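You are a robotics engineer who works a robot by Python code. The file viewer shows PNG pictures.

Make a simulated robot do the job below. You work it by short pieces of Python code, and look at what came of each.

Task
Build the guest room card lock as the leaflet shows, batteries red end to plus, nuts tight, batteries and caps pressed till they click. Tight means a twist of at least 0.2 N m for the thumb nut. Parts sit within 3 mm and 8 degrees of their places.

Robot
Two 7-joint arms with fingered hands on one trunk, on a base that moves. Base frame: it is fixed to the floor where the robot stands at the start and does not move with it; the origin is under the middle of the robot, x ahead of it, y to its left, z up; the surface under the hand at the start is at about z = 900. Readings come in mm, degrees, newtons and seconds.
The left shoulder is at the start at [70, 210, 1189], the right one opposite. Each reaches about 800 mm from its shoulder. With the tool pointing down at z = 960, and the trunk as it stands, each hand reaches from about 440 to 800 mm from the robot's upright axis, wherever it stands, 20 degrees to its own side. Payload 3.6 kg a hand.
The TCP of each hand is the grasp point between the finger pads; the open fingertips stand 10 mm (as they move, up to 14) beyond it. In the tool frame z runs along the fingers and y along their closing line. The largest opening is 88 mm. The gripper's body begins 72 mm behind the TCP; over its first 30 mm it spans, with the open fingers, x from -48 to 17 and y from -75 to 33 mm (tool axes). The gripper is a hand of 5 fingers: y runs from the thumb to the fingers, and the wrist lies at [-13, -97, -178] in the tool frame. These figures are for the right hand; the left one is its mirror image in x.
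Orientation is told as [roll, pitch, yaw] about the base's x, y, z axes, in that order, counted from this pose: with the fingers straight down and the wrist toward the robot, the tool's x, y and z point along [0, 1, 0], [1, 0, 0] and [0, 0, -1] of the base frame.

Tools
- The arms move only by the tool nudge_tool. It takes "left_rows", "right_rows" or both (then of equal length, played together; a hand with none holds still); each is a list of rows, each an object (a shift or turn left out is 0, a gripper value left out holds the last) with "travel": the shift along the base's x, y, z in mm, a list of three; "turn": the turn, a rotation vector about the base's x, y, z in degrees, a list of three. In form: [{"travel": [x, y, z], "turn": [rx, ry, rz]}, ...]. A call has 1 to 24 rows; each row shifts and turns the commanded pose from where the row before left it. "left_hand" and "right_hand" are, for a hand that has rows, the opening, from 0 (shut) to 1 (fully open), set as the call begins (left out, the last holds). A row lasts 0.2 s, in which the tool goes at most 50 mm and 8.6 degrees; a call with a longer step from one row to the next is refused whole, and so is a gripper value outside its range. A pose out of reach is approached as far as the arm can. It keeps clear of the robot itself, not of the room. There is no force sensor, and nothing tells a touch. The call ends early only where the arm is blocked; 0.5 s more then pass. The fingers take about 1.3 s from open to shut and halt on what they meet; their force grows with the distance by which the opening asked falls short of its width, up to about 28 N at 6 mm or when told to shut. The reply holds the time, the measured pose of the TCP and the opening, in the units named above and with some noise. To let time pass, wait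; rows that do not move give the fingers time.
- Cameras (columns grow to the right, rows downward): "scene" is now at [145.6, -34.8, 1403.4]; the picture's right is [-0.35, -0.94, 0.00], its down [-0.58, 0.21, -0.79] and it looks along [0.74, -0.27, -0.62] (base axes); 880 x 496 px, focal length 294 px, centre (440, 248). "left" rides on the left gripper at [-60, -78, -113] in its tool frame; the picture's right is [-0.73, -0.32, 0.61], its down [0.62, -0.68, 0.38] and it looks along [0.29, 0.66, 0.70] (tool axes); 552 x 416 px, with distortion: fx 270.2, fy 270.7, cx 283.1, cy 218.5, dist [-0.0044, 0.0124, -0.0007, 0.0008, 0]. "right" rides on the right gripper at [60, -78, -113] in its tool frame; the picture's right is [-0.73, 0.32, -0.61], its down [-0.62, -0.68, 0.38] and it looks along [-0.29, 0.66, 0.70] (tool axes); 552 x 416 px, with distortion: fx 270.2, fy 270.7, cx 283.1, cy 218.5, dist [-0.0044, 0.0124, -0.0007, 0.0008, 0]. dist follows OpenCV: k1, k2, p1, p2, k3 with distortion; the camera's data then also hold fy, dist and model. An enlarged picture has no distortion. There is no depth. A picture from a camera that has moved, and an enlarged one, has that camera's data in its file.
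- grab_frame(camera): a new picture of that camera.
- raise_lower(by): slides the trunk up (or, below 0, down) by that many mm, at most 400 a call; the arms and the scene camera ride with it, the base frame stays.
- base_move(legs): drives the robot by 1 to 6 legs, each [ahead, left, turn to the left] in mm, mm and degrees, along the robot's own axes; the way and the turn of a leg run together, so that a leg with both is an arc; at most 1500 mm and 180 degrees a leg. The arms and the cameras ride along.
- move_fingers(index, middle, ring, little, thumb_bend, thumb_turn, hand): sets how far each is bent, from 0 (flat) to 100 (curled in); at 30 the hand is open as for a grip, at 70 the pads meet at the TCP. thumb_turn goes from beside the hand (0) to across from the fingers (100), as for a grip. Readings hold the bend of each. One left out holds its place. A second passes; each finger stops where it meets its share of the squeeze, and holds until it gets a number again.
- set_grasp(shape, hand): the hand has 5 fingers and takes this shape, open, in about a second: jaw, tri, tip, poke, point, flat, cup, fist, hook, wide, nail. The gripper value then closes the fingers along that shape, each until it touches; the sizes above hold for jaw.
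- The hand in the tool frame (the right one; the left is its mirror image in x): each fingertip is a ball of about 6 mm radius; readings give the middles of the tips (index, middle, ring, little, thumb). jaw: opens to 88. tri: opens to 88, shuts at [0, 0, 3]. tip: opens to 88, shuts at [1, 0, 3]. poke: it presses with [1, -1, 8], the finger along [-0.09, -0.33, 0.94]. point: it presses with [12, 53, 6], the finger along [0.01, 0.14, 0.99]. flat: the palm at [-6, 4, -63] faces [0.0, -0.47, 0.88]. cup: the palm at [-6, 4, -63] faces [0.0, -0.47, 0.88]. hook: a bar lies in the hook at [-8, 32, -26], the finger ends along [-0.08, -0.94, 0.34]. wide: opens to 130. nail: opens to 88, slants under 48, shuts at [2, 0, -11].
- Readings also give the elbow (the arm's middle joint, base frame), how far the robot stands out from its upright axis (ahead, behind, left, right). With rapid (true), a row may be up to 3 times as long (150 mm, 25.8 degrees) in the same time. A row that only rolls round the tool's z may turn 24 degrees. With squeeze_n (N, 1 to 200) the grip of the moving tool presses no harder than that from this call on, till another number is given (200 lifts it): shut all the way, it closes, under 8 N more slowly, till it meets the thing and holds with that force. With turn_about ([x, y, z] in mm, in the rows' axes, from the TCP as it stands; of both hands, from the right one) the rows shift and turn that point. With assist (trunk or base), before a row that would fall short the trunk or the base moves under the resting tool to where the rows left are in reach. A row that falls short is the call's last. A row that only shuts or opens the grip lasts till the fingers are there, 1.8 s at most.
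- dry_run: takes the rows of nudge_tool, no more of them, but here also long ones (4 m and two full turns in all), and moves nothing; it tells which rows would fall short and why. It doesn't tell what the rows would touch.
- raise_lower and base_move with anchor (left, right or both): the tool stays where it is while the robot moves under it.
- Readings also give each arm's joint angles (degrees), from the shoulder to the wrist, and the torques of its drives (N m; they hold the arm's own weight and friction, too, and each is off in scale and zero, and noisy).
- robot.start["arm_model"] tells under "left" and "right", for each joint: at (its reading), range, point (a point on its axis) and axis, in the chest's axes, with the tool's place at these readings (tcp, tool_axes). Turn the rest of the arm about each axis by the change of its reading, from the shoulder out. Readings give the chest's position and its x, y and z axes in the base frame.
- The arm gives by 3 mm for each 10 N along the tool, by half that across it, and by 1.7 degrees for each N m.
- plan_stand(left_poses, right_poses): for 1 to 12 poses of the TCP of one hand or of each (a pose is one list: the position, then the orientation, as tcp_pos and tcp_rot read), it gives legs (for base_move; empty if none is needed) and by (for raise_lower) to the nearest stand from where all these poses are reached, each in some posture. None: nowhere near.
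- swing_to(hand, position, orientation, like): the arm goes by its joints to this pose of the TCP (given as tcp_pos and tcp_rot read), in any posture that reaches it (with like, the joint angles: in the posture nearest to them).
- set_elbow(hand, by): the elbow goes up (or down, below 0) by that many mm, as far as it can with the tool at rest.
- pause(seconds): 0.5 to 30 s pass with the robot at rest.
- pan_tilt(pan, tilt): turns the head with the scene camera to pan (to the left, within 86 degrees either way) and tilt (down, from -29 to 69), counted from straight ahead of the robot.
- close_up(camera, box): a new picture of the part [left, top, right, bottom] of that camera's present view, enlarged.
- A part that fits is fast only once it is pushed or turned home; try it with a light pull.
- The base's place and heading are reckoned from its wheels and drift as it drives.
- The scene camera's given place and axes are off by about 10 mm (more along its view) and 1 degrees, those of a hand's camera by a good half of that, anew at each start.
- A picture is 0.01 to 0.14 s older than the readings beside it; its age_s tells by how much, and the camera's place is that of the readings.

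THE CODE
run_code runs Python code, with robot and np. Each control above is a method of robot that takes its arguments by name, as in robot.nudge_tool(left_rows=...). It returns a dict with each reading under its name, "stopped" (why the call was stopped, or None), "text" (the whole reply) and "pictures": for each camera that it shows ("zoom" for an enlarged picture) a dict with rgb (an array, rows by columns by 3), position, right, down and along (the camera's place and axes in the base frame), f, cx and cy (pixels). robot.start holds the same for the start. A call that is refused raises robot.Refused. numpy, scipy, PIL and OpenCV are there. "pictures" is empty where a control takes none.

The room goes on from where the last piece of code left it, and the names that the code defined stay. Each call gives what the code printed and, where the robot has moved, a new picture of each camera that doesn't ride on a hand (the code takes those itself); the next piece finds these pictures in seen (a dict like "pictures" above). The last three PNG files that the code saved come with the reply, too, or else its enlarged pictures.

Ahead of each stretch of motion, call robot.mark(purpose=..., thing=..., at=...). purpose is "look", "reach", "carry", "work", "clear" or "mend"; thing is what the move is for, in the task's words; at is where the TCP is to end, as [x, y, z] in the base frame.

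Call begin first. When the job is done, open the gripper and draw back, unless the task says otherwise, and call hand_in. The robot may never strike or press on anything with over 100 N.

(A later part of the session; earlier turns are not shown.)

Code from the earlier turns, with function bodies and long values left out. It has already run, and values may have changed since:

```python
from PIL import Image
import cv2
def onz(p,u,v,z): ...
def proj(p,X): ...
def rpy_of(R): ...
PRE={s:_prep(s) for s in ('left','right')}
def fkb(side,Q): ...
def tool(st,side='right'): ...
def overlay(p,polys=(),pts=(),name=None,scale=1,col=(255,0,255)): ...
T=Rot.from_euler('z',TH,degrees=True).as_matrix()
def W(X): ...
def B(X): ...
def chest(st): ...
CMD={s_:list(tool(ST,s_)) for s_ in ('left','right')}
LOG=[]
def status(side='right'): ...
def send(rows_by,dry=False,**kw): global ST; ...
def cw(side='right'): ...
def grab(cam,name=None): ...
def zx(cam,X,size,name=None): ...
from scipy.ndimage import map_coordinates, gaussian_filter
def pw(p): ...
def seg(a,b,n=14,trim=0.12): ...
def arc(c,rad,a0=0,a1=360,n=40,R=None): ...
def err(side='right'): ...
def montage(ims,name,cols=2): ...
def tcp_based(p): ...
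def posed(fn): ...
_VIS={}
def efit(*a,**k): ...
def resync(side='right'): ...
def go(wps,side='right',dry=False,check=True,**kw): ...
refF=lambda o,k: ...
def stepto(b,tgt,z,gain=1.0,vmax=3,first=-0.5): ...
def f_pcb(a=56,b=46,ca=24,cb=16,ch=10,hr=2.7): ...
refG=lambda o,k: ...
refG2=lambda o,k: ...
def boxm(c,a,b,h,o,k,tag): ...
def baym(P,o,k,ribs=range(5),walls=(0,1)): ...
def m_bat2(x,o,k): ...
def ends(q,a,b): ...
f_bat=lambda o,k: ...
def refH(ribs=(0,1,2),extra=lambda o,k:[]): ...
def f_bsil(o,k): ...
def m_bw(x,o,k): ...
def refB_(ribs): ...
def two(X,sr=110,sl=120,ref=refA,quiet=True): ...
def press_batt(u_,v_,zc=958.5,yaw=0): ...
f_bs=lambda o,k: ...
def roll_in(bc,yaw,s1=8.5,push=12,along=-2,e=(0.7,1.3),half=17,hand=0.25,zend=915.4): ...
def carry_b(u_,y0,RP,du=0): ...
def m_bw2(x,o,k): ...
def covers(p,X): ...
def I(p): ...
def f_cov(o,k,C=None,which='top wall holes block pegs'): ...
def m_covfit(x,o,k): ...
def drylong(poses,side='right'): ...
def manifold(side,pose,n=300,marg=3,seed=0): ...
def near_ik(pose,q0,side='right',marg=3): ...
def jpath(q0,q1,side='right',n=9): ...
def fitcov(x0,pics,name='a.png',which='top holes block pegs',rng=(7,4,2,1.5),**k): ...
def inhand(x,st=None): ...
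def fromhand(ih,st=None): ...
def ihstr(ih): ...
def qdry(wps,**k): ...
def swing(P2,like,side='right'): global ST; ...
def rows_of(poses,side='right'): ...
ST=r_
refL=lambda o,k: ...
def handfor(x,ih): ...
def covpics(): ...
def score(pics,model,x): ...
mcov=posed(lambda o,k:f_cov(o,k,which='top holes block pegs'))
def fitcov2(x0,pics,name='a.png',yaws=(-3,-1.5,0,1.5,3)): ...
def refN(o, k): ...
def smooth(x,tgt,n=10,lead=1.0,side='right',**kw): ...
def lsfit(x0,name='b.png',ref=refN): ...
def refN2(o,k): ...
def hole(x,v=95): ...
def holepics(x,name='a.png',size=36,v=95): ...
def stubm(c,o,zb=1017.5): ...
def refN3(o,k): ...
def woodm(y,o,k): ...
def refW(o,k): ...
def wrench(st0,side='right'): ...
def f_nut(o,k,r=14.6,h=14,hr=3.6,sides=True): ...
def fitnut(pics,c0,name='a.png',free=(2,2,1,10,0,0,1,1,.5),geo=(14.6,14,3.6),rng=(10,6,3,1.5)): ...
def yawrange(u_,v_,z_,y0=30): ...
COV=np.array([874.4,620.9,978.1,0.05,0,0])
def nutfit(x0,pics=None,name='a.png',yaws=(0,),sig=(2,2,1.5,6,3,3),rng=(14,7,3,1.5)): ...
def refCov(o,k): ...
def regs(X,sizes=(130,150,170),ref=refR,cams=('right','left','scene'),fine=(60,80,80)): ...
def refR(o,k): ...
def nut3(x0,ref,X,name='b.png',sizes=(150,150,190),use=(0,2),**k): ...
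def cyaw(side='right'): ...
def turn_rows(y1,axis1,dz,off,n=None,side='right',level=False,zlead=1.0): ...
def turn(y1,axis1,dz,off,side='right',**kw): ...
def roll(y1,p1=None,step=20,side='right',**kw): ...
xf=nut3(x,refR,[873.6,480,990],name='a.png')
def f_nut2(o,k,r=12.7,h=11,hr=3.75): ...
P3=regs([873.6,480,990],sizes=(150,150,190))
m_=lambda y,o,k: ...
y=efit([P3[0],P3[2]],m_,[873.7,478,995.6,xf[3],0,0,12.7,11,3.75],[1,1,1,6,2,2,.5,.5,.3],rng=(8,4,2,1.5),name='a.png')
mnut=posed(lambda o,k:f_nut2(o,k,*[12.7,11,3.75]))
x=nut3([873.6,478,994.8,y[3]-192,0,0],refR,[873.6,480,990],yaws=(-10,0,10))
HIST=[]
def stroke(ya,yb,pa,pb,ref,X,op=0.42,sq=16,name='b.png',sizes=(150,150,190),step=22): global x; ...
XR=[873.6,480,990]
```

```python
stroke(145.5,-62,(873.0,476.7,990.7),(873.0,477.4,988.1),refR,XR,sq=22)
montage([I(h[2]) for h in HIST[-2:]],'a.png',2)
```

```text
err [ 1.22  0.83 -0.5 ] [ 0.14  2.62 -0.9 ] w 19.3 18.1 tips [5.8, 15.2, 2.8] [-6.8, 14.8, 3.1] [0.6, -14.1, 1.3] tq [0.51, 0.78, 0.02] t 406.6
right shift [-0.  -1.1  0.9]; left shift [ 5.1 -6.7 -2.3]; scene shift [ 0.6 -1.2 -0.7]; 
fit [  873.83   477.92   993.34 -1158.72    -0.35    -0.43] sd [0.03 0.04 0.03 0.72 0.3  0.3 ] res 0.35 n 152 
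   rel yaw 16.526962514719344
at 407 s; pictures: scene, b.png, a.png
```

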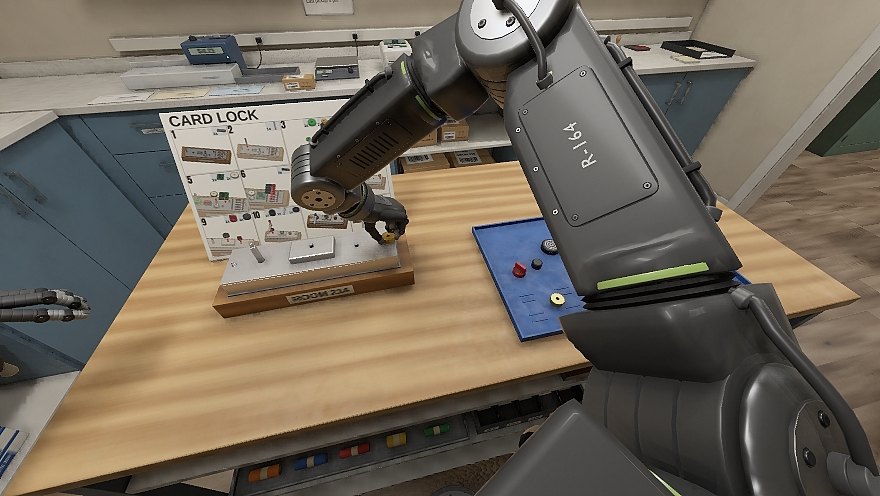

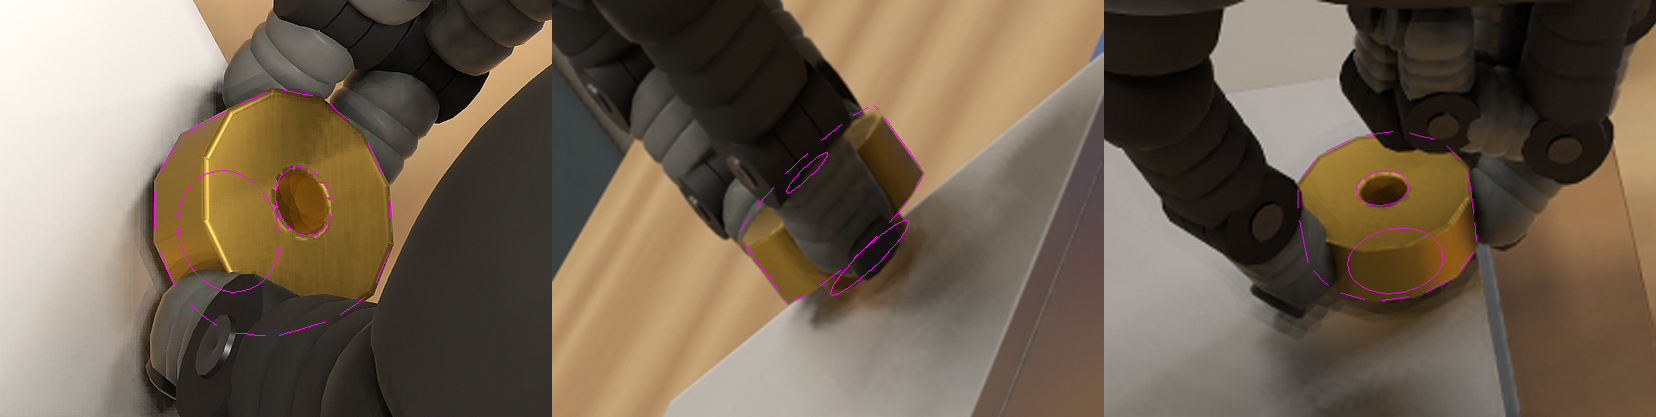

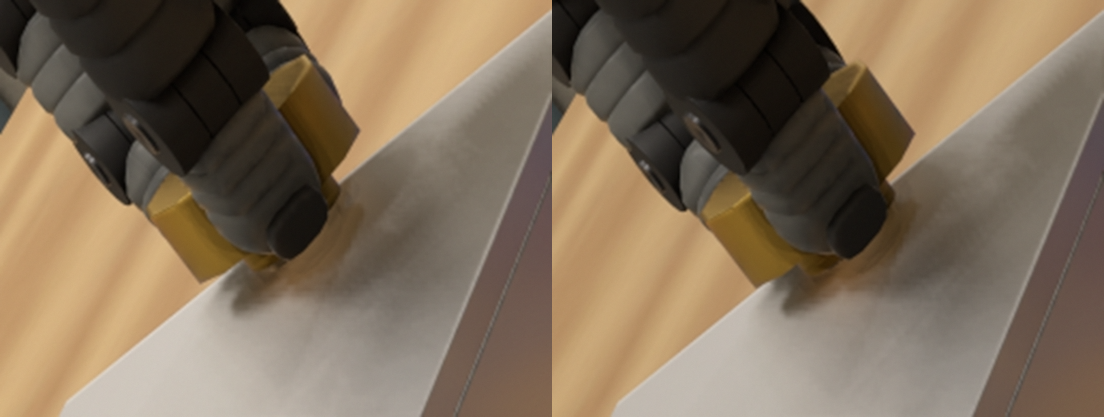

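```python
def nutyaw(X,z_):
    p_=tcp_based(zx('right',[X[0],X[1],z_-4],44)); q=dict(pw(p_)); best=None
    for a in (0,7.5,15,22.5):
        y=efit([q],mnut,[X[0],X[1],z_,a,0,0],[3,3,0,8,0,0],rng=(22,12,6,3),quiet=True); _VIS.clear(); s=score([q],mnut,y)
        if best is None or s>best[0]: best=(s,y)
    y=efit([q],mnut,best[1],[3,3,0,8,0,0],rng=(3,1.5),quiet=True); _VIS.clear()
    return y[3]%30,overlay(q,[proj(q,c) for c in mnut(y,q['position'],0)])
def parts(ya,ys,pa,pb,X,z_,sq=24,op=0.42):
    if ya is not None:
        go([tuple(cw())],hand=op,quiet=True); roll(ya,pa,step=23); go([tuple(cw())],hand=0,sq=sq,quiet=True)
    a0,im=nutyaw(X,z_); ims=[im]; y0=cyaw(); p0=cw(); print('start',round(a0,1),'tq',ST['right_joint torques'])
    for y_ in ys:
        yp=cyaw(); roll(y_,p0+(np.array(pb)-p0)*(y0-y_)/(y0-ys[-1]),step=15); a1,im=nutyaw(X,z_); ims.append(im)
        exp=(a0+y_-yp)%30; lag=(a1-exp+15)%30-15; moved=(a1-a0+15)%30-15
        print('hand',y_,'nut',round(a1,1),'lag',round(lag,1),'moved(mod 30)',round(moved,1),'yaw err',round(rpy_of(T.T@tool(ST)[1])[2]-cyaw(),2),'w',ST['right_gripper_width'],[ST['right_fingertips'][i] for i in (0,1,4)],'tq',ST['right_joint torques'][4:]); a0=a1
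        if abs(lag)>5: break
    montage(ims,'a.png',3)
parts(145,[100,55,10,-35],(873.0,476.7,990.4),(873.0,477.3,988.3),(873.6,478),993.1)
```

```text
start 11.3 tq [20.84, -3.95, 6.58, -1.55, 1.3, -0.37, 0.07]
hand 100 nut 17.5 lag -8.9 moved(mod 30) 6.1 yaw err -0.4 w 16.1 [[4.4, 13.6, 3.1], [-10.9, 11.9, 2.2], [1.1, -16.2, 2.0]] tq [0.13, 0.9, -0.02]
at 415 s; pictures: scene, a.png
```

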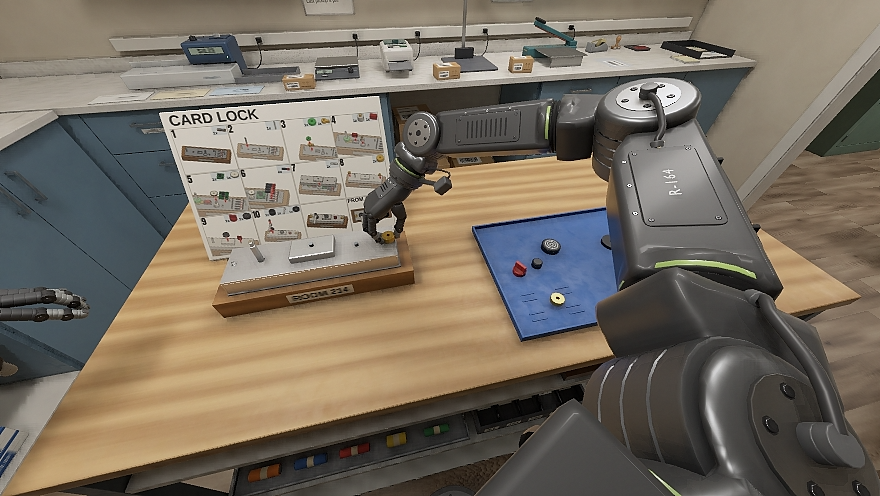

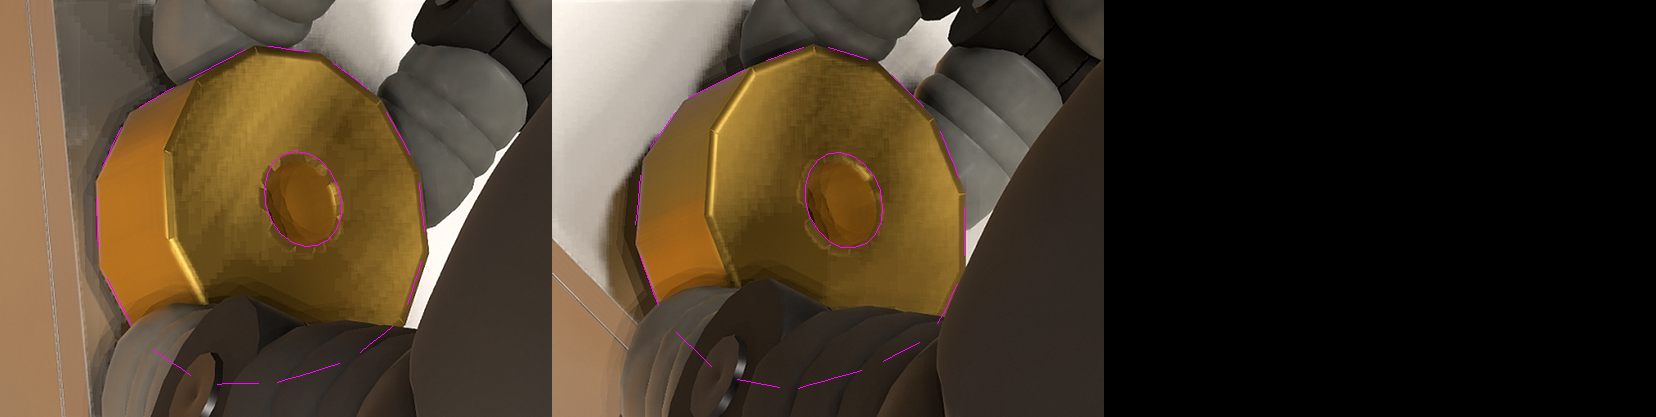

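```python
def flex(): 
    t=np.array(ST['right_fingertips']); return np.degrees(((t[0,0]+t[1,0])/2+0.2-(t[4,0]-0.4))/26)
def parts(ya,ys,pa,pb,X,z_,sq=24,op=0.42,stop=7):
    if ya is not None:
        go([tuple(cw())],hand=op,quiet=True); roll(ya,pa,step=23); go([tuple(cw())],hand=0,sq=sq,quiet=True)
    a0,im=nutyaw(X,z_); ims=[im]; y0=cyaw(); p0=cw(); f0=flex(); print('start',round(a0,1),'flex',round(f0,1),'tq',ST['right_joint torques'][4:])
    for y_ in ys:
        yp=cyaw(); roll(y_,p0+(np.array(pb)-p0)*(y0-y_)/(y0-ys[-1]),step=15); a1,im=nutyaw(X,z_); ims.append(im); f1=flex()
        exp=(a0+y_-yp+f1-f0)%30; lag=(a1-exp+15)%30-15; moved=(a1-a0+15)%30-15
        print('hand',y_,'nut',round(a1,1),'flex',round(f1,1),'slip',round(lag,1),'moved(mod 30)',round(moved,1),'yaw err',round(rpy_of(T.T@tool(ST)[1])[2]-cyaw(),2),'w',ST['right_gripper_width'],[ST['right_fingertips'][i] for i in (0,1,4)],'tq',ST['right_joint torques'][4:]); a0=a1; f0=f1
        if abs(lag)>stop or f1>9: break
    montage(ims,'a.png',3)
parts(None,[55,10,-35],None,(873.0,477.3,988.3),(873.6,478),993.0)
```

```text
start 17.2 flex -8.3 tq [0.13, 0.9, -0.02]
hand 55 nut 12.7 flex 4.1 slip -1.8 moved(mod 30) -4.5 yaw err -0.4 w 15.8 [[4.4, 13.6, 3.1], [-7.7, 13.9, 3.4], [-2.9, -16.5, 1.3]] tq [-0.79, -0.09, -0.1]
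hand 10 nut 10.1 flex 12.7 slip 3.8 moved(mod 30) -2.6 yaw err -0.4 w 14.6 [[7.1, 13.7, 3.3], [-6.0, 14.7, 2.7], [-4.6, -16.4, 2.3]] tq [0.45, -0.28, -0.06]
at 418 s; pictures: scene, a.png
```

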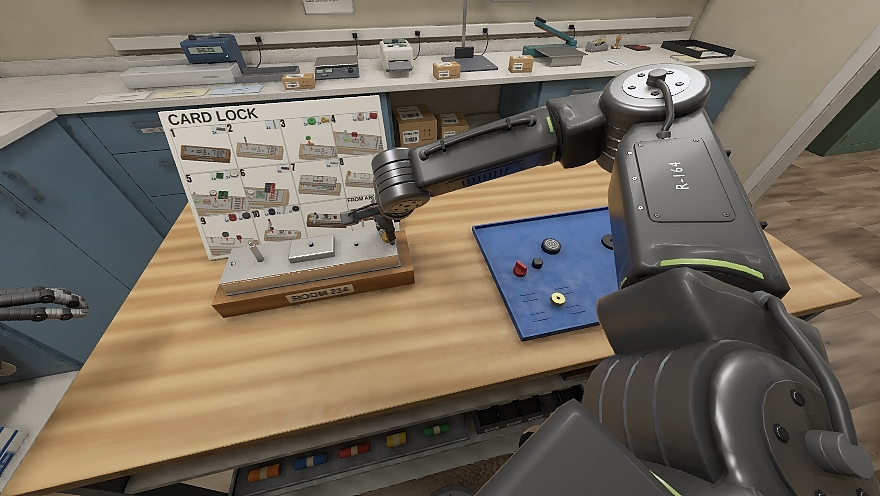

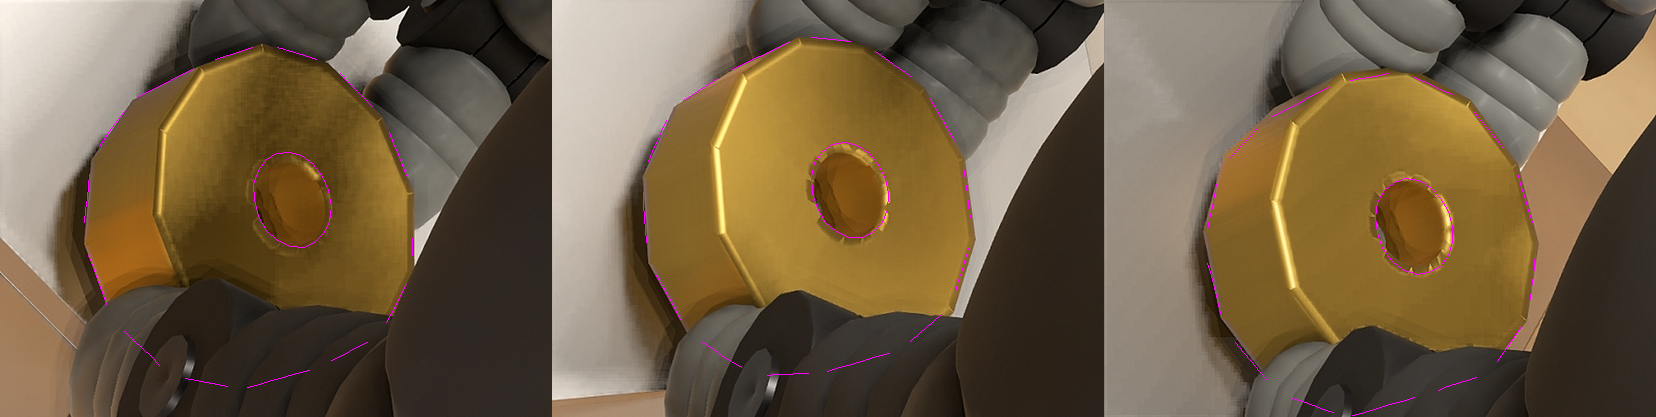

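```python
def rect_top(p,X,z_,R=14,n=420):
    q=pw(p); g=np.linspace(R,-R,n); U,V=np.meshgrid(g,g,indexing='ij'); uv=proj(q,np.c_[X[0]+U.ravel(),X[1]+V.ravel(),np.full(U.size,z_)])
    return Image.fromarray(cv2.remap(np.asarray(p['rgb']).astype(np.uint8),uv[:,0].reshape(n,n).astype(np.float32),uv[:,1].reshape(n,n).astype(np.float32),cv2.INTER_CUBIC))
def step_(y_,X,z_):
    yp=cyaw(); a0,_=nutyaw(X,z_); f0=flex(); roll(y_,step=10); a1,im=nutyaw(X,z_); f1=flex()
    print('hand',y_,'turned',round(y_-yp,1),'nut',round(a1,1),'moved(mod 30)',round((a1-a0+22)%30-22,1),'flex',round(f0,1),'->',round(f1,1),'yaw err',round(rpy_of(T.T@tool(ST)[1])[2]-cyaw(),2),'w',ST['right_gripper_width'],[ST['right_fingertips'][i] for i in (0,1,4)],'tq',ST['right_joint torques'][4:]); return im
ims=[rect_top(tcp_based(zx('right',[873.6,478,990],40)),(873.6,478),993)]
step_(-5,(873.6,478),993); ims.append(rect_top(tcp_based(zx('right',[873.6,478,990],40)),(873.6,478),993))
montage(ims,'a.png',2)
x=nut3([873.7,478,993,10,0,0],refR,XR,yaws=(-10,0,10))
```

```text
hand -5 turned -15.0 nut 9.6 moved(mod 30) -3.7 flex 12.7 -> 3.1 yaw err -0.4 w 14.6 [[7.1, 13.9, 3.0], [-5.7, 14.3, 3.3], [-0.1, -15.6, 2.0]] tq [0.6, 0.17, 0.07]
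right shift [-0.1  0.3  0.6]; left shift [ 4.6 -6.7 -2.2]; scene shift [ 0.7 -1.  -1. ]; 
fit [872.75 478.08 993.58   9.98  -1.28   0.35] sd [0.07 0.04 0.07 0.71 0.35 0.38] res 0.45 n 131
at 419 s; pictures: scene, a.png, b.png
```

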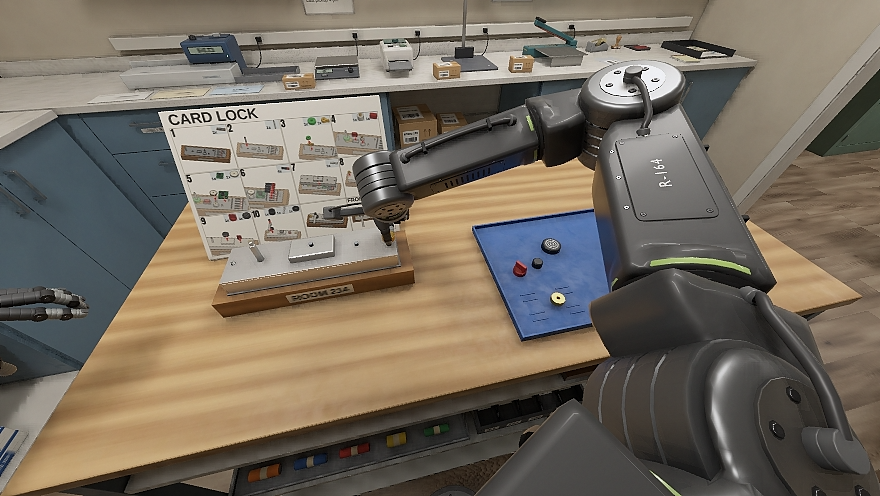

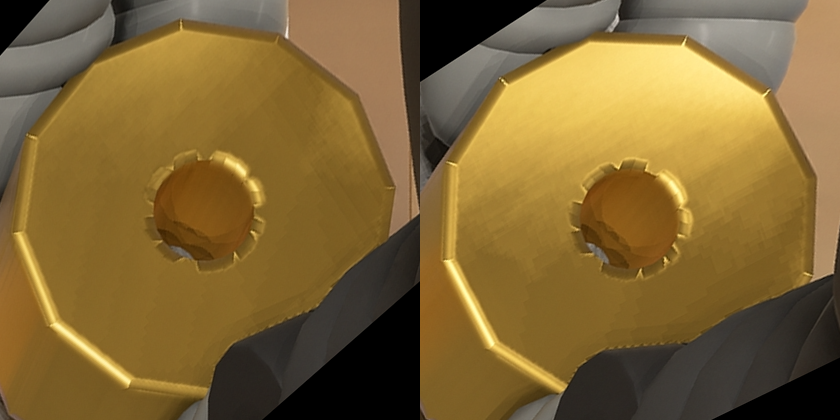

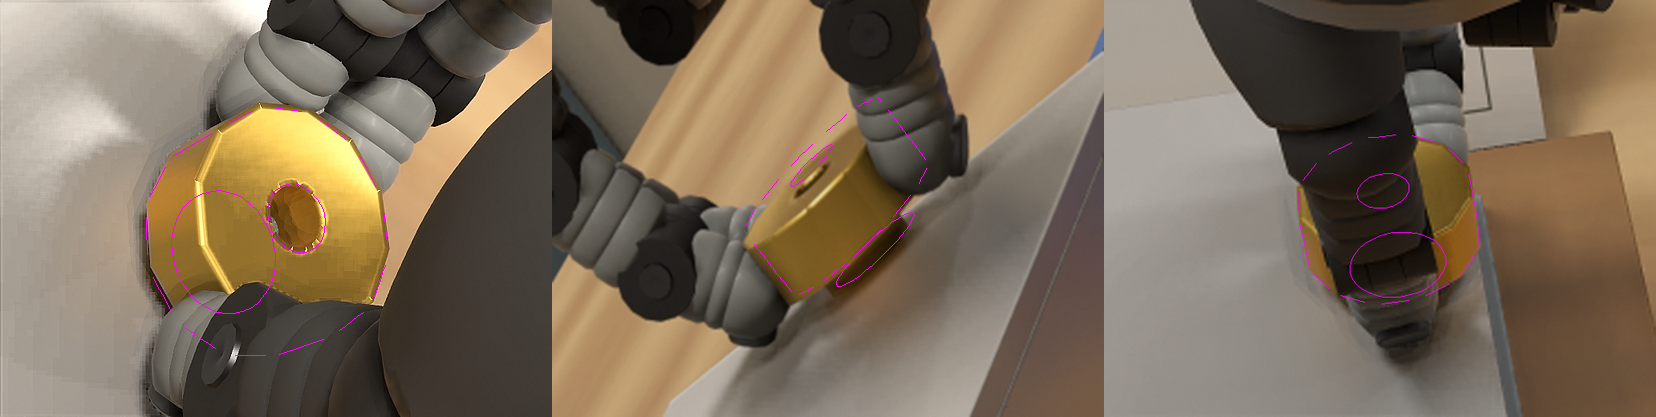

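```python
def nutang(X,z_,p=None):
    p=p or tcp_based(zx('right',[X[0],X[1],z_-3],42)); q=pw(p); rgb=gaussian_filter(np.asarray(p['rgb']).astype(float),(1,1,0))
    Y=(rgb[...,1]-rgb[...,2])/(rgb[...,1]+rgb[...,2]+8)
    az=np.degrees(np.arctan2(X[1]-q['position'][1],X[0]-q['position'][0])); th=np.radians(az+np.arange(-75,75.1,1.5)); rr=np.arange(9.5,15.5,0.04); c=np.array(X[:2],float)
    for it in range(2):
        P=np.stack([c[0]+np.cos(th)[:,None]*rr,c[1]+np.sin(th)[:,None]*rr,np.full((len(th),len(rr)),z_-.25)],-1); uv=proj(q,P.reshape(-1,3))
        pr=map_coordinates(Y,[uv[:,1],uv[:,0]],order=1,mode='nearest').reshape(len(th),-1); g=pr[:,:-6]-pr[:,6:]; r=rr[3:-3][g.argmax(1)]
        best=None
        for a in np.arange(0,30,0.5):
            sh=np.cos(np.radians(15))/np.cos(np.radians((np.degrees(th)-a)%30-15))*12.7; A=np.c_[np.ones(len(th)),np.cos(th),np.sin(th)]; w=np.ones(len(th))
            for _ in range(5): co=np.linalg.lstsq(A*w[:,None],(r-sh)*w,rcond=None)[0]; e=r-sh-A@co; w=1/np.sqrt(1+(e/.08)**2)
            s=np.log1p((e/.08)**2).mean()
            if best is None or s<best[0]: best=(s,a,co)
        c=c+best[2][1:]
    return best[1],round(best[0],2),p
a,s,p_=nutang((873.6,478),993); print(a,s)
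montage([I(zx('left',[873.6,478,981],36)),I(zx('scene',[873.6,478,982],60))],'a.png',2)
```

```text
12.5 0.46
at 419 s; pictures: a.png
```

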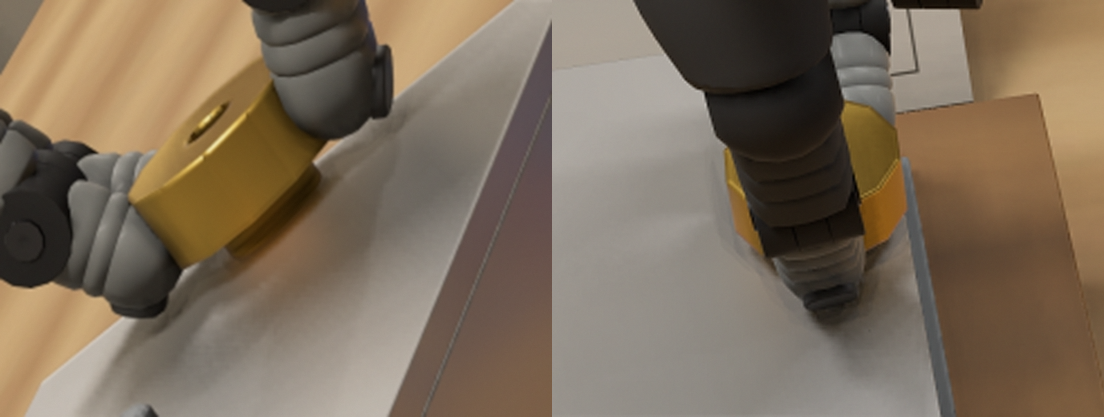

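```python
def steps(ys,X,z_,pb=None,stop=8):
    a0,s,p_=nutang(X,z_); f0=flex(); ims=[rect_top(p_,X,z_)]; y0=cyaw(); p0=cw(); pb=p0 if pb is None else np.array(pb,float); lagt=0
    print('start nut',a0,s,'flex',round(f0,1))
    for y_ in ys:
        yp=cyaw(); roll(y_,p0+(pb-p0)*(y0-y_)/(y0-ys[-1]),step=15); a1,s,p_=nutang(X,z_); f1=flex(); ims.append(rect_top(p_,X,z_))
        lag=(a1-(a0+y_-yp+f1-f0)+12)%30-12
        print('hand',y_,'turned',round(y_-yp,1),'nut',a1,s,'flex',round(f1,1),'slip',round(lag,1),'yaw err',round(rpy_of(T.T@tool(ST)[1])[2]-cyaw(),2),'w',ST['right_gripper_width'],[ST['right_fingertips'][i] for i in (0,1,4)],'tq',ST['right_joint torques'][4:]); a0=a1; f0=f1
        if abs(lag)>stop or f1>15: break
    montage(ims,'a.png',4)
steps([-35+10,-64],(873.6,478),993)
```

```text
start nut 12.5 0.47 flex 3.1
hand -25 turned -20.0 nut 20.0 0.56 flex -2.2 slip 2.8 yaw err -0.6 w 14.7 [[7.1, 13.9, 3.0], [-5.7, 14.3, 3.3], [2.3, -15.8, 2.0]] tq [-0.36, 0.74, 0.21]
hand -64 turned -39.0 nut 9.0 0.62 flex 0.8 slip -5.0 yaw err -0.2 w 14.8 [[7.1, 13.9, 3.0], [-6.2, 13.8, 3.4], [0.7, -16.7, 2.0]] tq [-0.25, 0.57, 0.15]
at 422 s; pictures: scene, a.png
```

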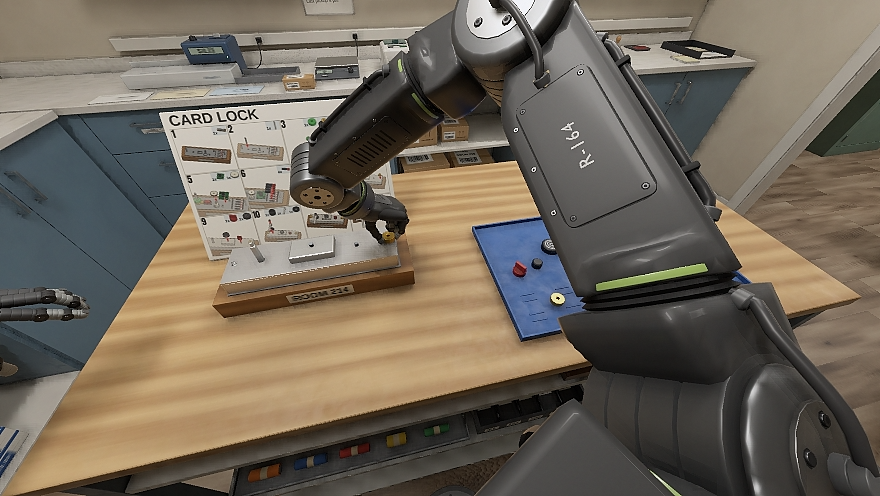

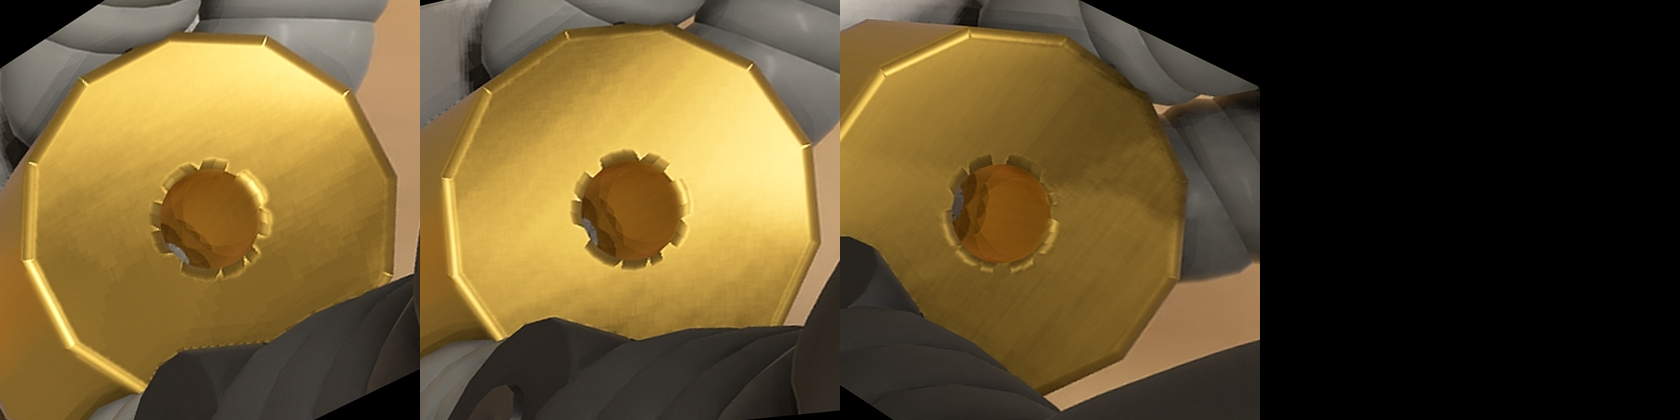

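```python
x=nut3([873.7,478,993,9,0,0],refR,XR,yaws=(0,))
def regrip(ya,pa,sq=22,op=0.42):
    go([tuple(cw())],hand=op,quiet=True); roll(ya,pa,step=23); go([tuple(cw())],hand=0,sq=sq,quiet=True)
regrip(144,(873.0,476.7,990.2))
steps([104,64,24,-16,-56],(873.6,478),992.8,pb=(873.0,477.3,988.4))
```

```text
right shift [ 0.7 -1.3  1.9]; left shift [ 2.9 -7.2 -2.2]; scene shift [ 0.7 -1.  -1. ]; 
fit [873.82 478.02 992.64   9.42  -1.43  -0.3 ] sd [0.03 0.04 0.03 0.69 0.36 0.28] res 0.29 n 139 
start nut 10.0 1.13 flex 3.6
hand 104 turned -40.0 nut 4.0 1.08 flex 5.4 slip 2.2 yaw err -0.3 w 16.1 [[9.2, 12.8, 2.9], [-7.3, 13.8, 3.2], [-0.9, -17.0, 1.9]] tq [1.16, 0.22, 0.22]
hand 64 turned -40.0 nut 23.5 1.42 flex 5.0 slip -0.1 yaw err -0.4 w 16.0 [[9.2, 12.8, 2.9], [-7.3, 13.8, 3.2], [-0.7, -16.0, 2.2]] tq [0.61, 0.68, 0.24]
hand 24 turned -40.0 nut 23.0 0.82 flex 5.7 slip 8.7 yaw err -0.1 w 16.0 [[7.9, 13.2, 3.4], [-7.5, 15.0, 3.3], [-1.8, -15.6, 1.7]] tq [-0.05, 0.04, 0.31]
at 433 s; pictures: scene, b.png, a.png
```

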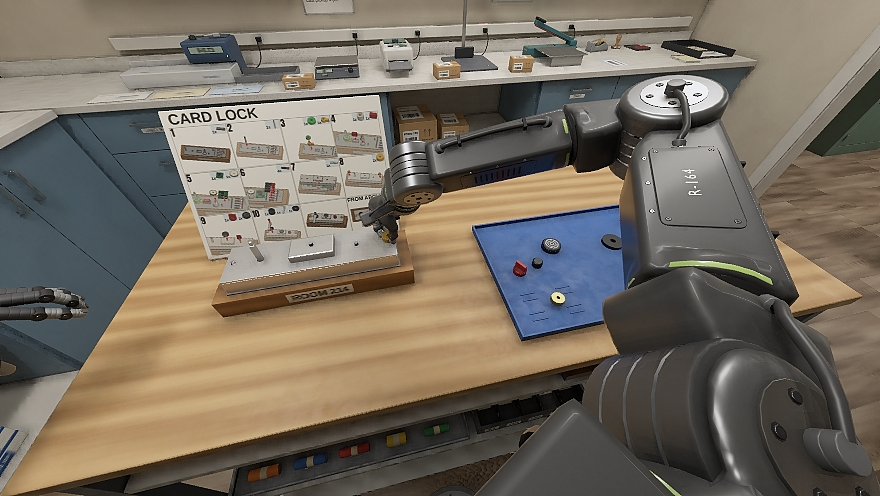

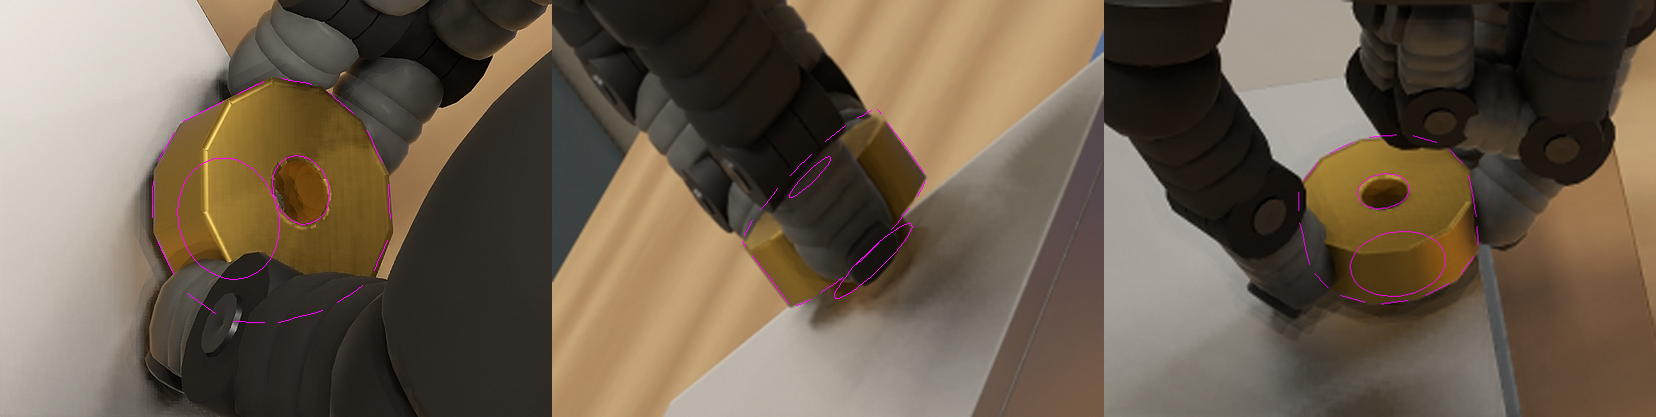

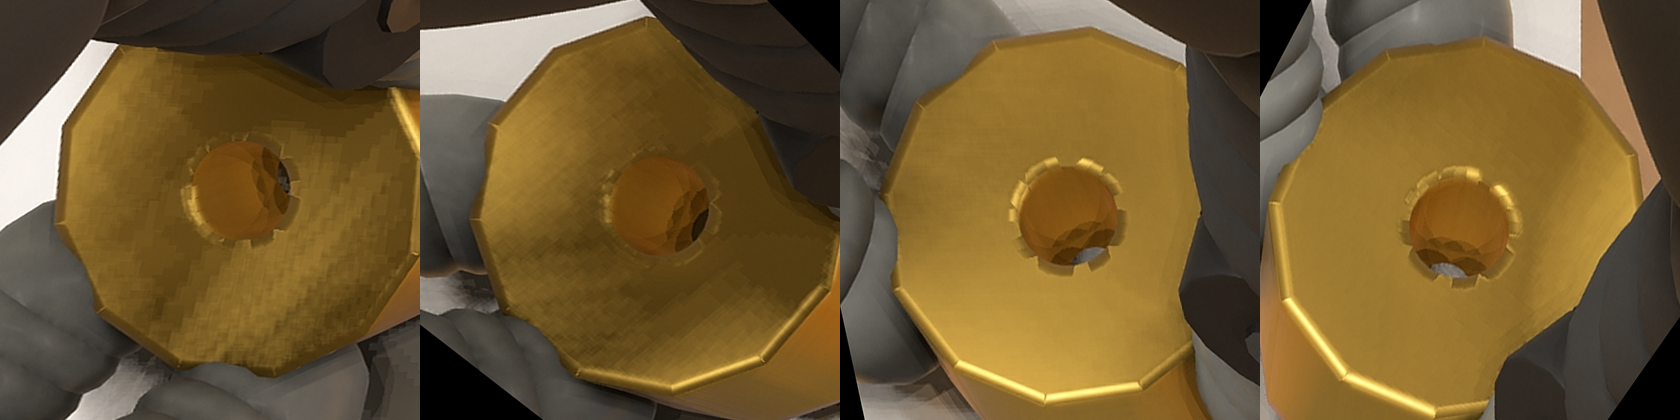

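```python
def tight(ys,X,z_,sq=None):
    a0,s,p_=nutang(X,z_); f0=flex(); ims=[rect_top(p_,X,z_)]; print('start nut',a0,s,'flex',round(f0,1))
    for i,y_ in enumerate(ys):
        yp=cyaw(); roll(y_,step=8,**({'squeeze_n':sq,'right_hand':0} if sq and i==0 else {})); a1,s,p_=nutang(X,z_); f1=flex(); ims.append(rect_top(p_,X,z_)); mv=(a1-a0+24)%30-24
        print('hand',y_,'turned',round(y_-yp,1),'nut',a1,s,'moved',mv,'flex',round(f1,1),'yaw err',round(rpy_of(T.T@tool(ST)[1])[2]-cyaw(),2),'w',ST['right_gripper_width'],[ST['right_fingertips'][i] for i in (0,1,4)],'tq',ST['right_joint torques']); a0=a1; f0=f1
        if mv>-2.5: break
    montage(ims,'a.png',4)
tight([9,-6,-21],(873.6,478),992.5,sq=200)
```

```text
start nut 23.0 0.83 flex 5.7
hand 9 turned -15.0 nut 15.0 0.24 moved -8.0 flex 5.7 yaw err -0.4 w 14.7 [[8.4, 13.8, 2.5], [-6.2, 12.8, 2.4], [-0.9, -14.7, 2.3]] tq [14.29, -7.15, 8.69, 2.73, 0.75, 2.68, 0.55]
hand -6 turned -15.0 nut 4.5 4.85 moved -10.5 flex 9.5 yaw err -0.5 w 12.2 [[7.1, 16.7, 4.1], [-7.9, 2.1, -0.9], [-4.1, -7.4, -0.3]] tq [17.96, -10.26, 13.47, 1.52, -1.03, 4.74, 0.49]
hand -21 turned -15.0 nut 9.0 4.6 moved 4.5 flex 11.2 yaw err -0.7 w 1.8 [[6.1, 2.3, 1.3], [-7.7, 6.8, 1.5], [-5.3, 5.6, -2.8]] tq [16.38, -5.7, 8.28, 2.51, 1.59, 0.91, -0.05]
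at 437 s; pictures: scene, a.png
```

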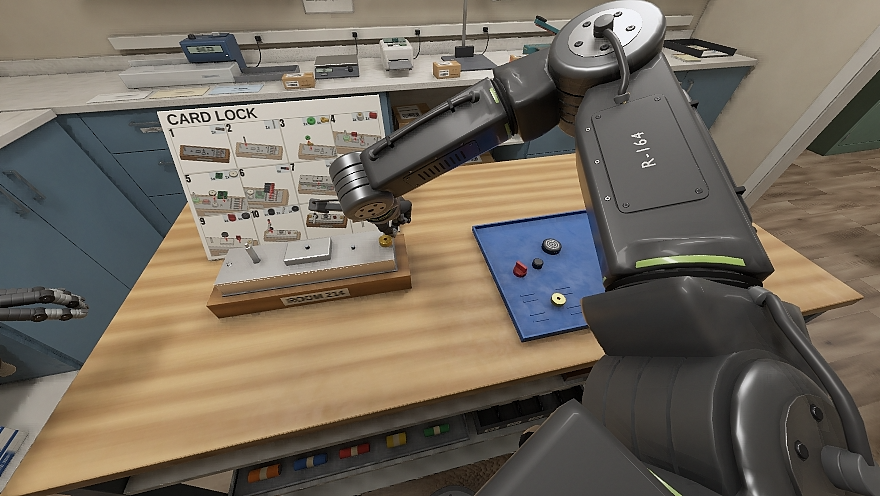

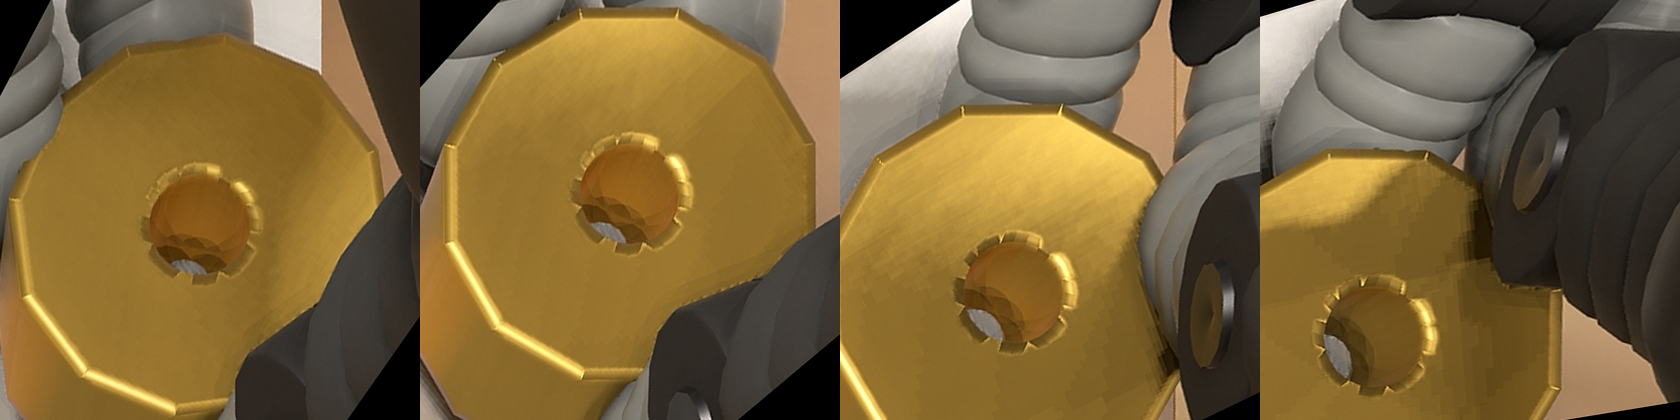

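```python
status(); print(ST['right_fingertips'],ST['right_bend'],cw(),cyaw())
ims=[I(zx('right',[866,484,992],70)),I(zx('left',[866,484,992],80)),I(zx('scene',[866,484,992],110))]
montage(ims,'a.png',3)
ps_=zx('scene',[868,625,960],440); _VIS.clear(); q=pw(ps_); overlay(q,[proj(q,c) for c in mcov(COV,q['position'],0)],name='b.png')
```

```text
right t 436.5 W [876.19 476.57 988.1 ] rpy [  0.2  -0.1 -21.7] err [ 3.19 -0.49 -1.02] [ 0.15 -0.17 -0.7 ] w 1.8 q [120.8, 40.7, -132.6, 112.9, 67.9, -77.0, 119.0] stopped None
[[6.1, 2.3, 1.3], [-7.7, 6.8, 1.5], [-20.8, -3.1, -54.9], [-31.2, -3.5, -58.6], [-5.3, 5.6, -2.8]] [72.0, 70.0, 100.0, 100.0, 74.0, 100.0] [873.   477.06 989.12] -21.000000000138193
at 437 s; pictures: a.png, b.png
```

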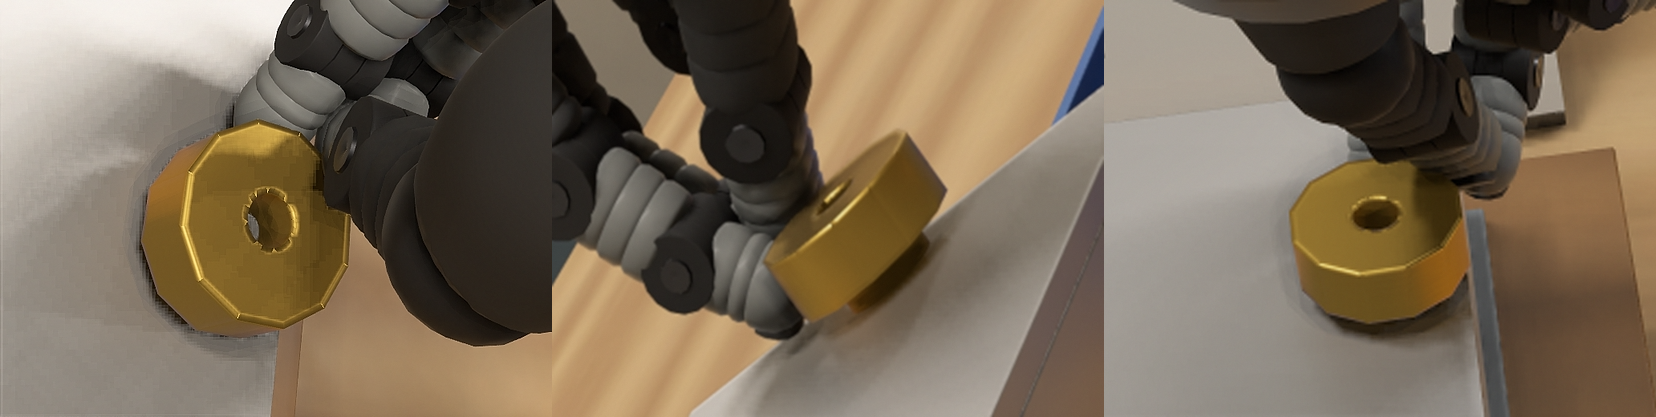

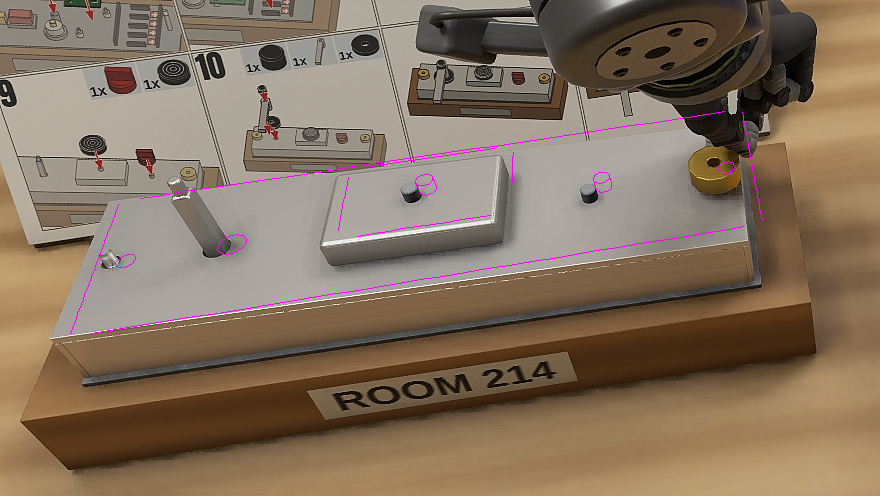

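```python
RS=[(p_,R_,r_) for s_,p_,R_,r_ in LOG if s_=='right']
Qs=np.array([r_['right_joint angles'] for _,_,r_ in RS],float); TQ=np.array([r_['right_joint torques'] for _,_,r_ in RS],float); CL=np.array([r_['clock'] for _,_,r_ in RS])
def feats(Q):
    ax,pt,K,K2,at,rg,tcp,RT=PRE['right']; N=len(Q); R=np.tile(np.eye(3),(N,1,1)); a=np.radians(Q-at); Rs=[]
    for i in range(7):
        R=R@(np.eye(3)+np.sin(a[:,i])[:,None,None]*K[i]+(1-np.cos(a[:,i]))[:,None,None]*K2[i]); Rs.append(R)
    p,_,A,P=fkb('right',Q); g_=np.array([0,0,1.]); F=[]
    for i in range(7):
        F.append(np.c_[np.ones(N),np.concatenate([np.einsum('ni,nik->nk',np.cross(g_,A[:,i]),Rs[j]) for j in range(i,7)],1)])
    return F
F=feats(Qs); dq=np.r_[np.zeros((1,7)),np.diff(Qs,axis=0)]; sg=np.zeros_like(dq)
for n in range(1,len(dq)): sg[n]=np.where(np.abs(dq[n])>0.35,np.sign(dq[n]),sg[n-1])
GM=[];RES=np.zeros_like(TQ); RES0=np.zeros_like(TQ)
for i in range(7):
    A=np.c_[F[i],sg[:,i]]; w=np.where((CL>307)&(CL<336),0.05,1.0); w0=w.copy()
    for it in range(12):
        co=np.linalg.lstsq(np.r_[A*w[:,None],1e-2*np.eye(A.shape[1])],np.r_[TQ[:,i]*w,np.zeros(A.shape[1])],rcond=None)[0]; e=TQ[:,i]-A@co; s=1.5*np.median(np.abs(e)); w=w0/np.sqrt(1+(e/(1.5*s))**2)
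    GM.append(co); RES[:,i]=e; RES0[:,i]=e+co[-1]*sg[:,i]; print(i+1,'friction',co[-1].round(2),'sd',s.round(3),'n',len(e))
def wr(n,res=None,use_t=True):
    r_=RS[n][2]; q=Qs[n][None]; p_,R_,A,P=fkb('right',q); cp,cR=chest(r_); Jv=W((np.cross(A[0],p_[0]-P[0])/1000)@cR.T); Jw=W(A[0]@cR.T)
    sd=np.array([1.5*np.median(np.abs(RES[:,i])) for i in range(7)]); J=np.c_[Jv,Jw[:,2]]/sd[:,None]; y=-np.linalg.lstsq(J,(RES[n] if res is None else res)/sd,rcond=None)[0]
    return y,np.sqrt(np.diag(np.linalg.inv(J.T@J)))
for n in range(len(RS)):
    if CL[n]>350: y,sd=wr(n); print(CL[n],round(rpy_of(T.T@RS[n][1])[2]),'w',RS[n][2]['right_gripper_width'],'F',y[:3].round(1),'Tz',y[3].round(2),'+-',sd[3].round(2),'yawerr',round(rpy_of(T.T@tool(RS[n][2])[1])[2]-rpy_of(T.T@RS[n][1])[2],2))
```

```text
1 friction 0.29 sd 0.691 n 208
2 friction 0.07 sd 0.731 n 208
3 friction 0.07 sd 0.358 n 208
4 friction 0.02 sd 0.341 n 208
5 friction 0.02 sd 0.12 n 208
6 friction 0.03 sd 0.101 n 208
7 friction 0.01 sd 0.051 n 208
350.8 140 w 18.3 F [ 0.1 -0.1  1.5] Tz 0.03 +- 0.06 yawerr -0.19
352.3 140 w 18.3 F [-1.2 -2.2  0.7] Tz -0.01 +- 0.06 yawerr -0.2
353.1 140 w 18.3 F [ 0.8 -0.6  0.9] Tz -0.04 +- 0.06 yawerr -0.2
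358.4 -54 w 18.5 F [ 4.9 -1.3  1.5] Tz 0.06 +- 0.06 yawerr -0.5
360.5 -54 w 37.0 F [-0.9  0.5  1.2] Tz -0.07 +- 0.06 yawerr -0.5
361.1 -54 w 37.0 F [ 0.6 -0.5 -0.9] Tz 0.01 +- 0.06 yawerr -0.6
363.7 138 w 37.0 F [-0.2  0.4 -0.5] Tz -0.05 +- 0.06 yawerr -0.5
365.5 138 w 16.2 F [-0.9 -1.5 -0.7] Tz 0.03 +- 0.06 yawerr -0.6
368.8 -54 w 15.7 F [ 0.4 -3.3  1.2] Tz -0.0 +- 0.06 yawerr -0.3
370.5 -54 w 37.8 F [-0.2  0.2 -0.1] Tz 0.01 +- 0.06 yawerr -0.4
373.1 126 w 37.8 F [ 0.2  0.  -0.5] Tz -0.02 +- 0.06 yawerr -0.4
374.6 126 w 19.1 F [ 0.2  1.4 -0.4] Tz -0.0 +- 0.06 yawerr -0.4
377.3 -64 w 18.5 F [ 0.6 -2.3  4.1] Tz 0.14 +- 0.06 yawerr -0.3
379.0 -64 w 37.6 F [-0.2  0.2 -0. ] Tz 0.0 +- 0.06 yawerr -0.4
381.9 145 w 37.6 F [-0.1  0.7 -0.8] Tz -0.03 +- 0.06 yawerr -0.5
383.9 145 w 17.1 F [-1.1 -2.  -0.5] Tz 0.06 +- 0.06 yawerr -0.5
386.9 -64 w 16.8 F [ 1.9 -7.8  4. ] Tz 0.01 +- 0.06 yawerr -0.5
389.3 -64 w 38.1 F [-1.1  1.   1.5] Tz -0.08 +- 0.06 yawerr -0.5
392.2 145 w 38.1 F [-0.1  0.3 -0.6] Tz -0.04 +- 0.06 yawerr -0.5
394.1 145 w 16.9 F [-1.6  2.   0.4] Tz -0.01 +- 0.06 yawerr -0.5
397.0 -64 w 17.3 F [-0.2 -4.7  2.9] Tz 0.1 +- 0.06 yawerr -0.5
398.7 -64 w 36.2 F [-0.4  0.1 -0. ] Tz -0.0 +- 0.06 yawerr -0.4
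401.5 145 w 36.3 F [-0.2  0.6 -0.5] Tz -0.05 +- 0.06 yawerr -0.5
403.7 145 w 19.3 F [ 1.8 -2.4 -0. ] Tz 0.1 +- 0.06 yawerr -0.5
406.6 -62 w 18.1 F [ 2.2 -5.6  4.1] Tz 0.08 +- 0.06 yawerr -0.2
408.7 -62 w 37.6 F [-0.9  0.6  1.6] Tz -0.08 +- 0.06 yawerr -0.2
411.4 145 w 36.8 F [ 0.2  0.7 -0.3] Tz -0.04 +- 0.06 yawerr -0.4
413.3 145 w 14.6 F [ 2.  -1.5 -0.6] Tz 0.01 +- 0.06 yawerr -0.4
414.8 100 w 16.1 F [-2.9 -1.4  1.3] Tz 0.01 +- 0.06 yawerr -0.4
416.3 55 w 15.8 F [-2.1  4.1  0.6] Tz -0.03 +- 0.06 yawerr -0.4
417.8 10 w 14.6 F [4.2 2.2 2.1] Tz 0.01 +- 0.06 yawerr -0.4
419.0 -5 w 14.6 F [ 3.6 -1.1  4.9] Tz 0.1 +- 0.06 yawerr -0.4
420.3 -25 w 14.7 F [-0.4 -4.8  2.7] Tz 0.08 +- 0.06 yawerr -0.6
421.6 -64 w 14.8 F [-1.7 -4.   3.2] Tz 0.08 +- 0.06 yawerr -0.2
423.2 -64 w 38.1 F [-0.4  0.3  0.1] Tz 0.01 +- 0.06 yawerr -0.2
425.9 144 w 38.6 F [ 0.1  0.4 -0. ] Tz -0.03 +- 0.06 yawerr -0.5
428.4 144 w 17.0 F [ 1.8 -1.8  0.4] Tz 0.06 +- 0.06 yawerr -0.6
429.7 104 w 16.1 F [ 3.1 -3.3  1. ] Tz 0.07 +- 0.06 yawerr -0.3
431.2 64 w 16.0 F [ 3.1 -2.4  0.8] Tz 0.08 +- 0.07 yawerr -0.4
432.6 24 w 16.0 F [ 1.9 -0.3  2.1] Tz 0.31 +- 0.06 yawerr -0.1
433.8 9 w 14.7 F [  4.4 -13.4   4.8] Tz 0.19 +- 0.06 yawerr -0.4
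435.1 -6 w 12.2 F [ -1.7 -23.4   1.5] Tz -0.29 +- 0.06 yawerr -0.5
436.5 -21 w 1.8 F [12.7 -4.8 -1.2] Tz 0.07 +- 0.06 yawerr -0.7
at 437 s; pictures: none, as the robot has not moved
```

```python
robot.mark(purpose="mend",thing="the thumb nut",at=B([879,475,1008]).tolist())
c=cw(); go([(c[0]+5,c[1]-2,c[2]+2),(c[0]+5.5,c[1]-2,c[2]+19)],vmax=6,sq=18); print(ST['right_fingertips'])
ps_=zx('scene',[868,625,960],440); pl_=zx('left',[860,735,965],230)
q=dict(pw(ps_)); 
A_=[onz(q,*uv,978.1) for uv in ((52,338),(746,240))]; print(A_)
I(ps_).save('b.png'); montage([I(pl_),I(grab('right'))],'a.png',2)
```

```text
right t 438.4 W [ 878.16  476.96 1007.2 ] rpy [  0.    0.1 -21.4] err [-0.34  1.9  -0.92] [ 0.04  0.09 -0.4 ] w 0.2 q [122.5, 41.2, -131.3, 112.0, 70.0, -77.9, 116.0] stopped None
[[4.4, -4.0, 0.6], [-4.9, 4.8, 3.4], [-20.8, -3.1, -54.9], [-31.2, -3.5, -58.6], [-2.5, 3.3, -0.3]]
[array([831.71, 783.2 , 978.1 ]), array([821.85, 475.34, 978.1 ])]
at 438 s; pictures: scene, b.png, a.png
```

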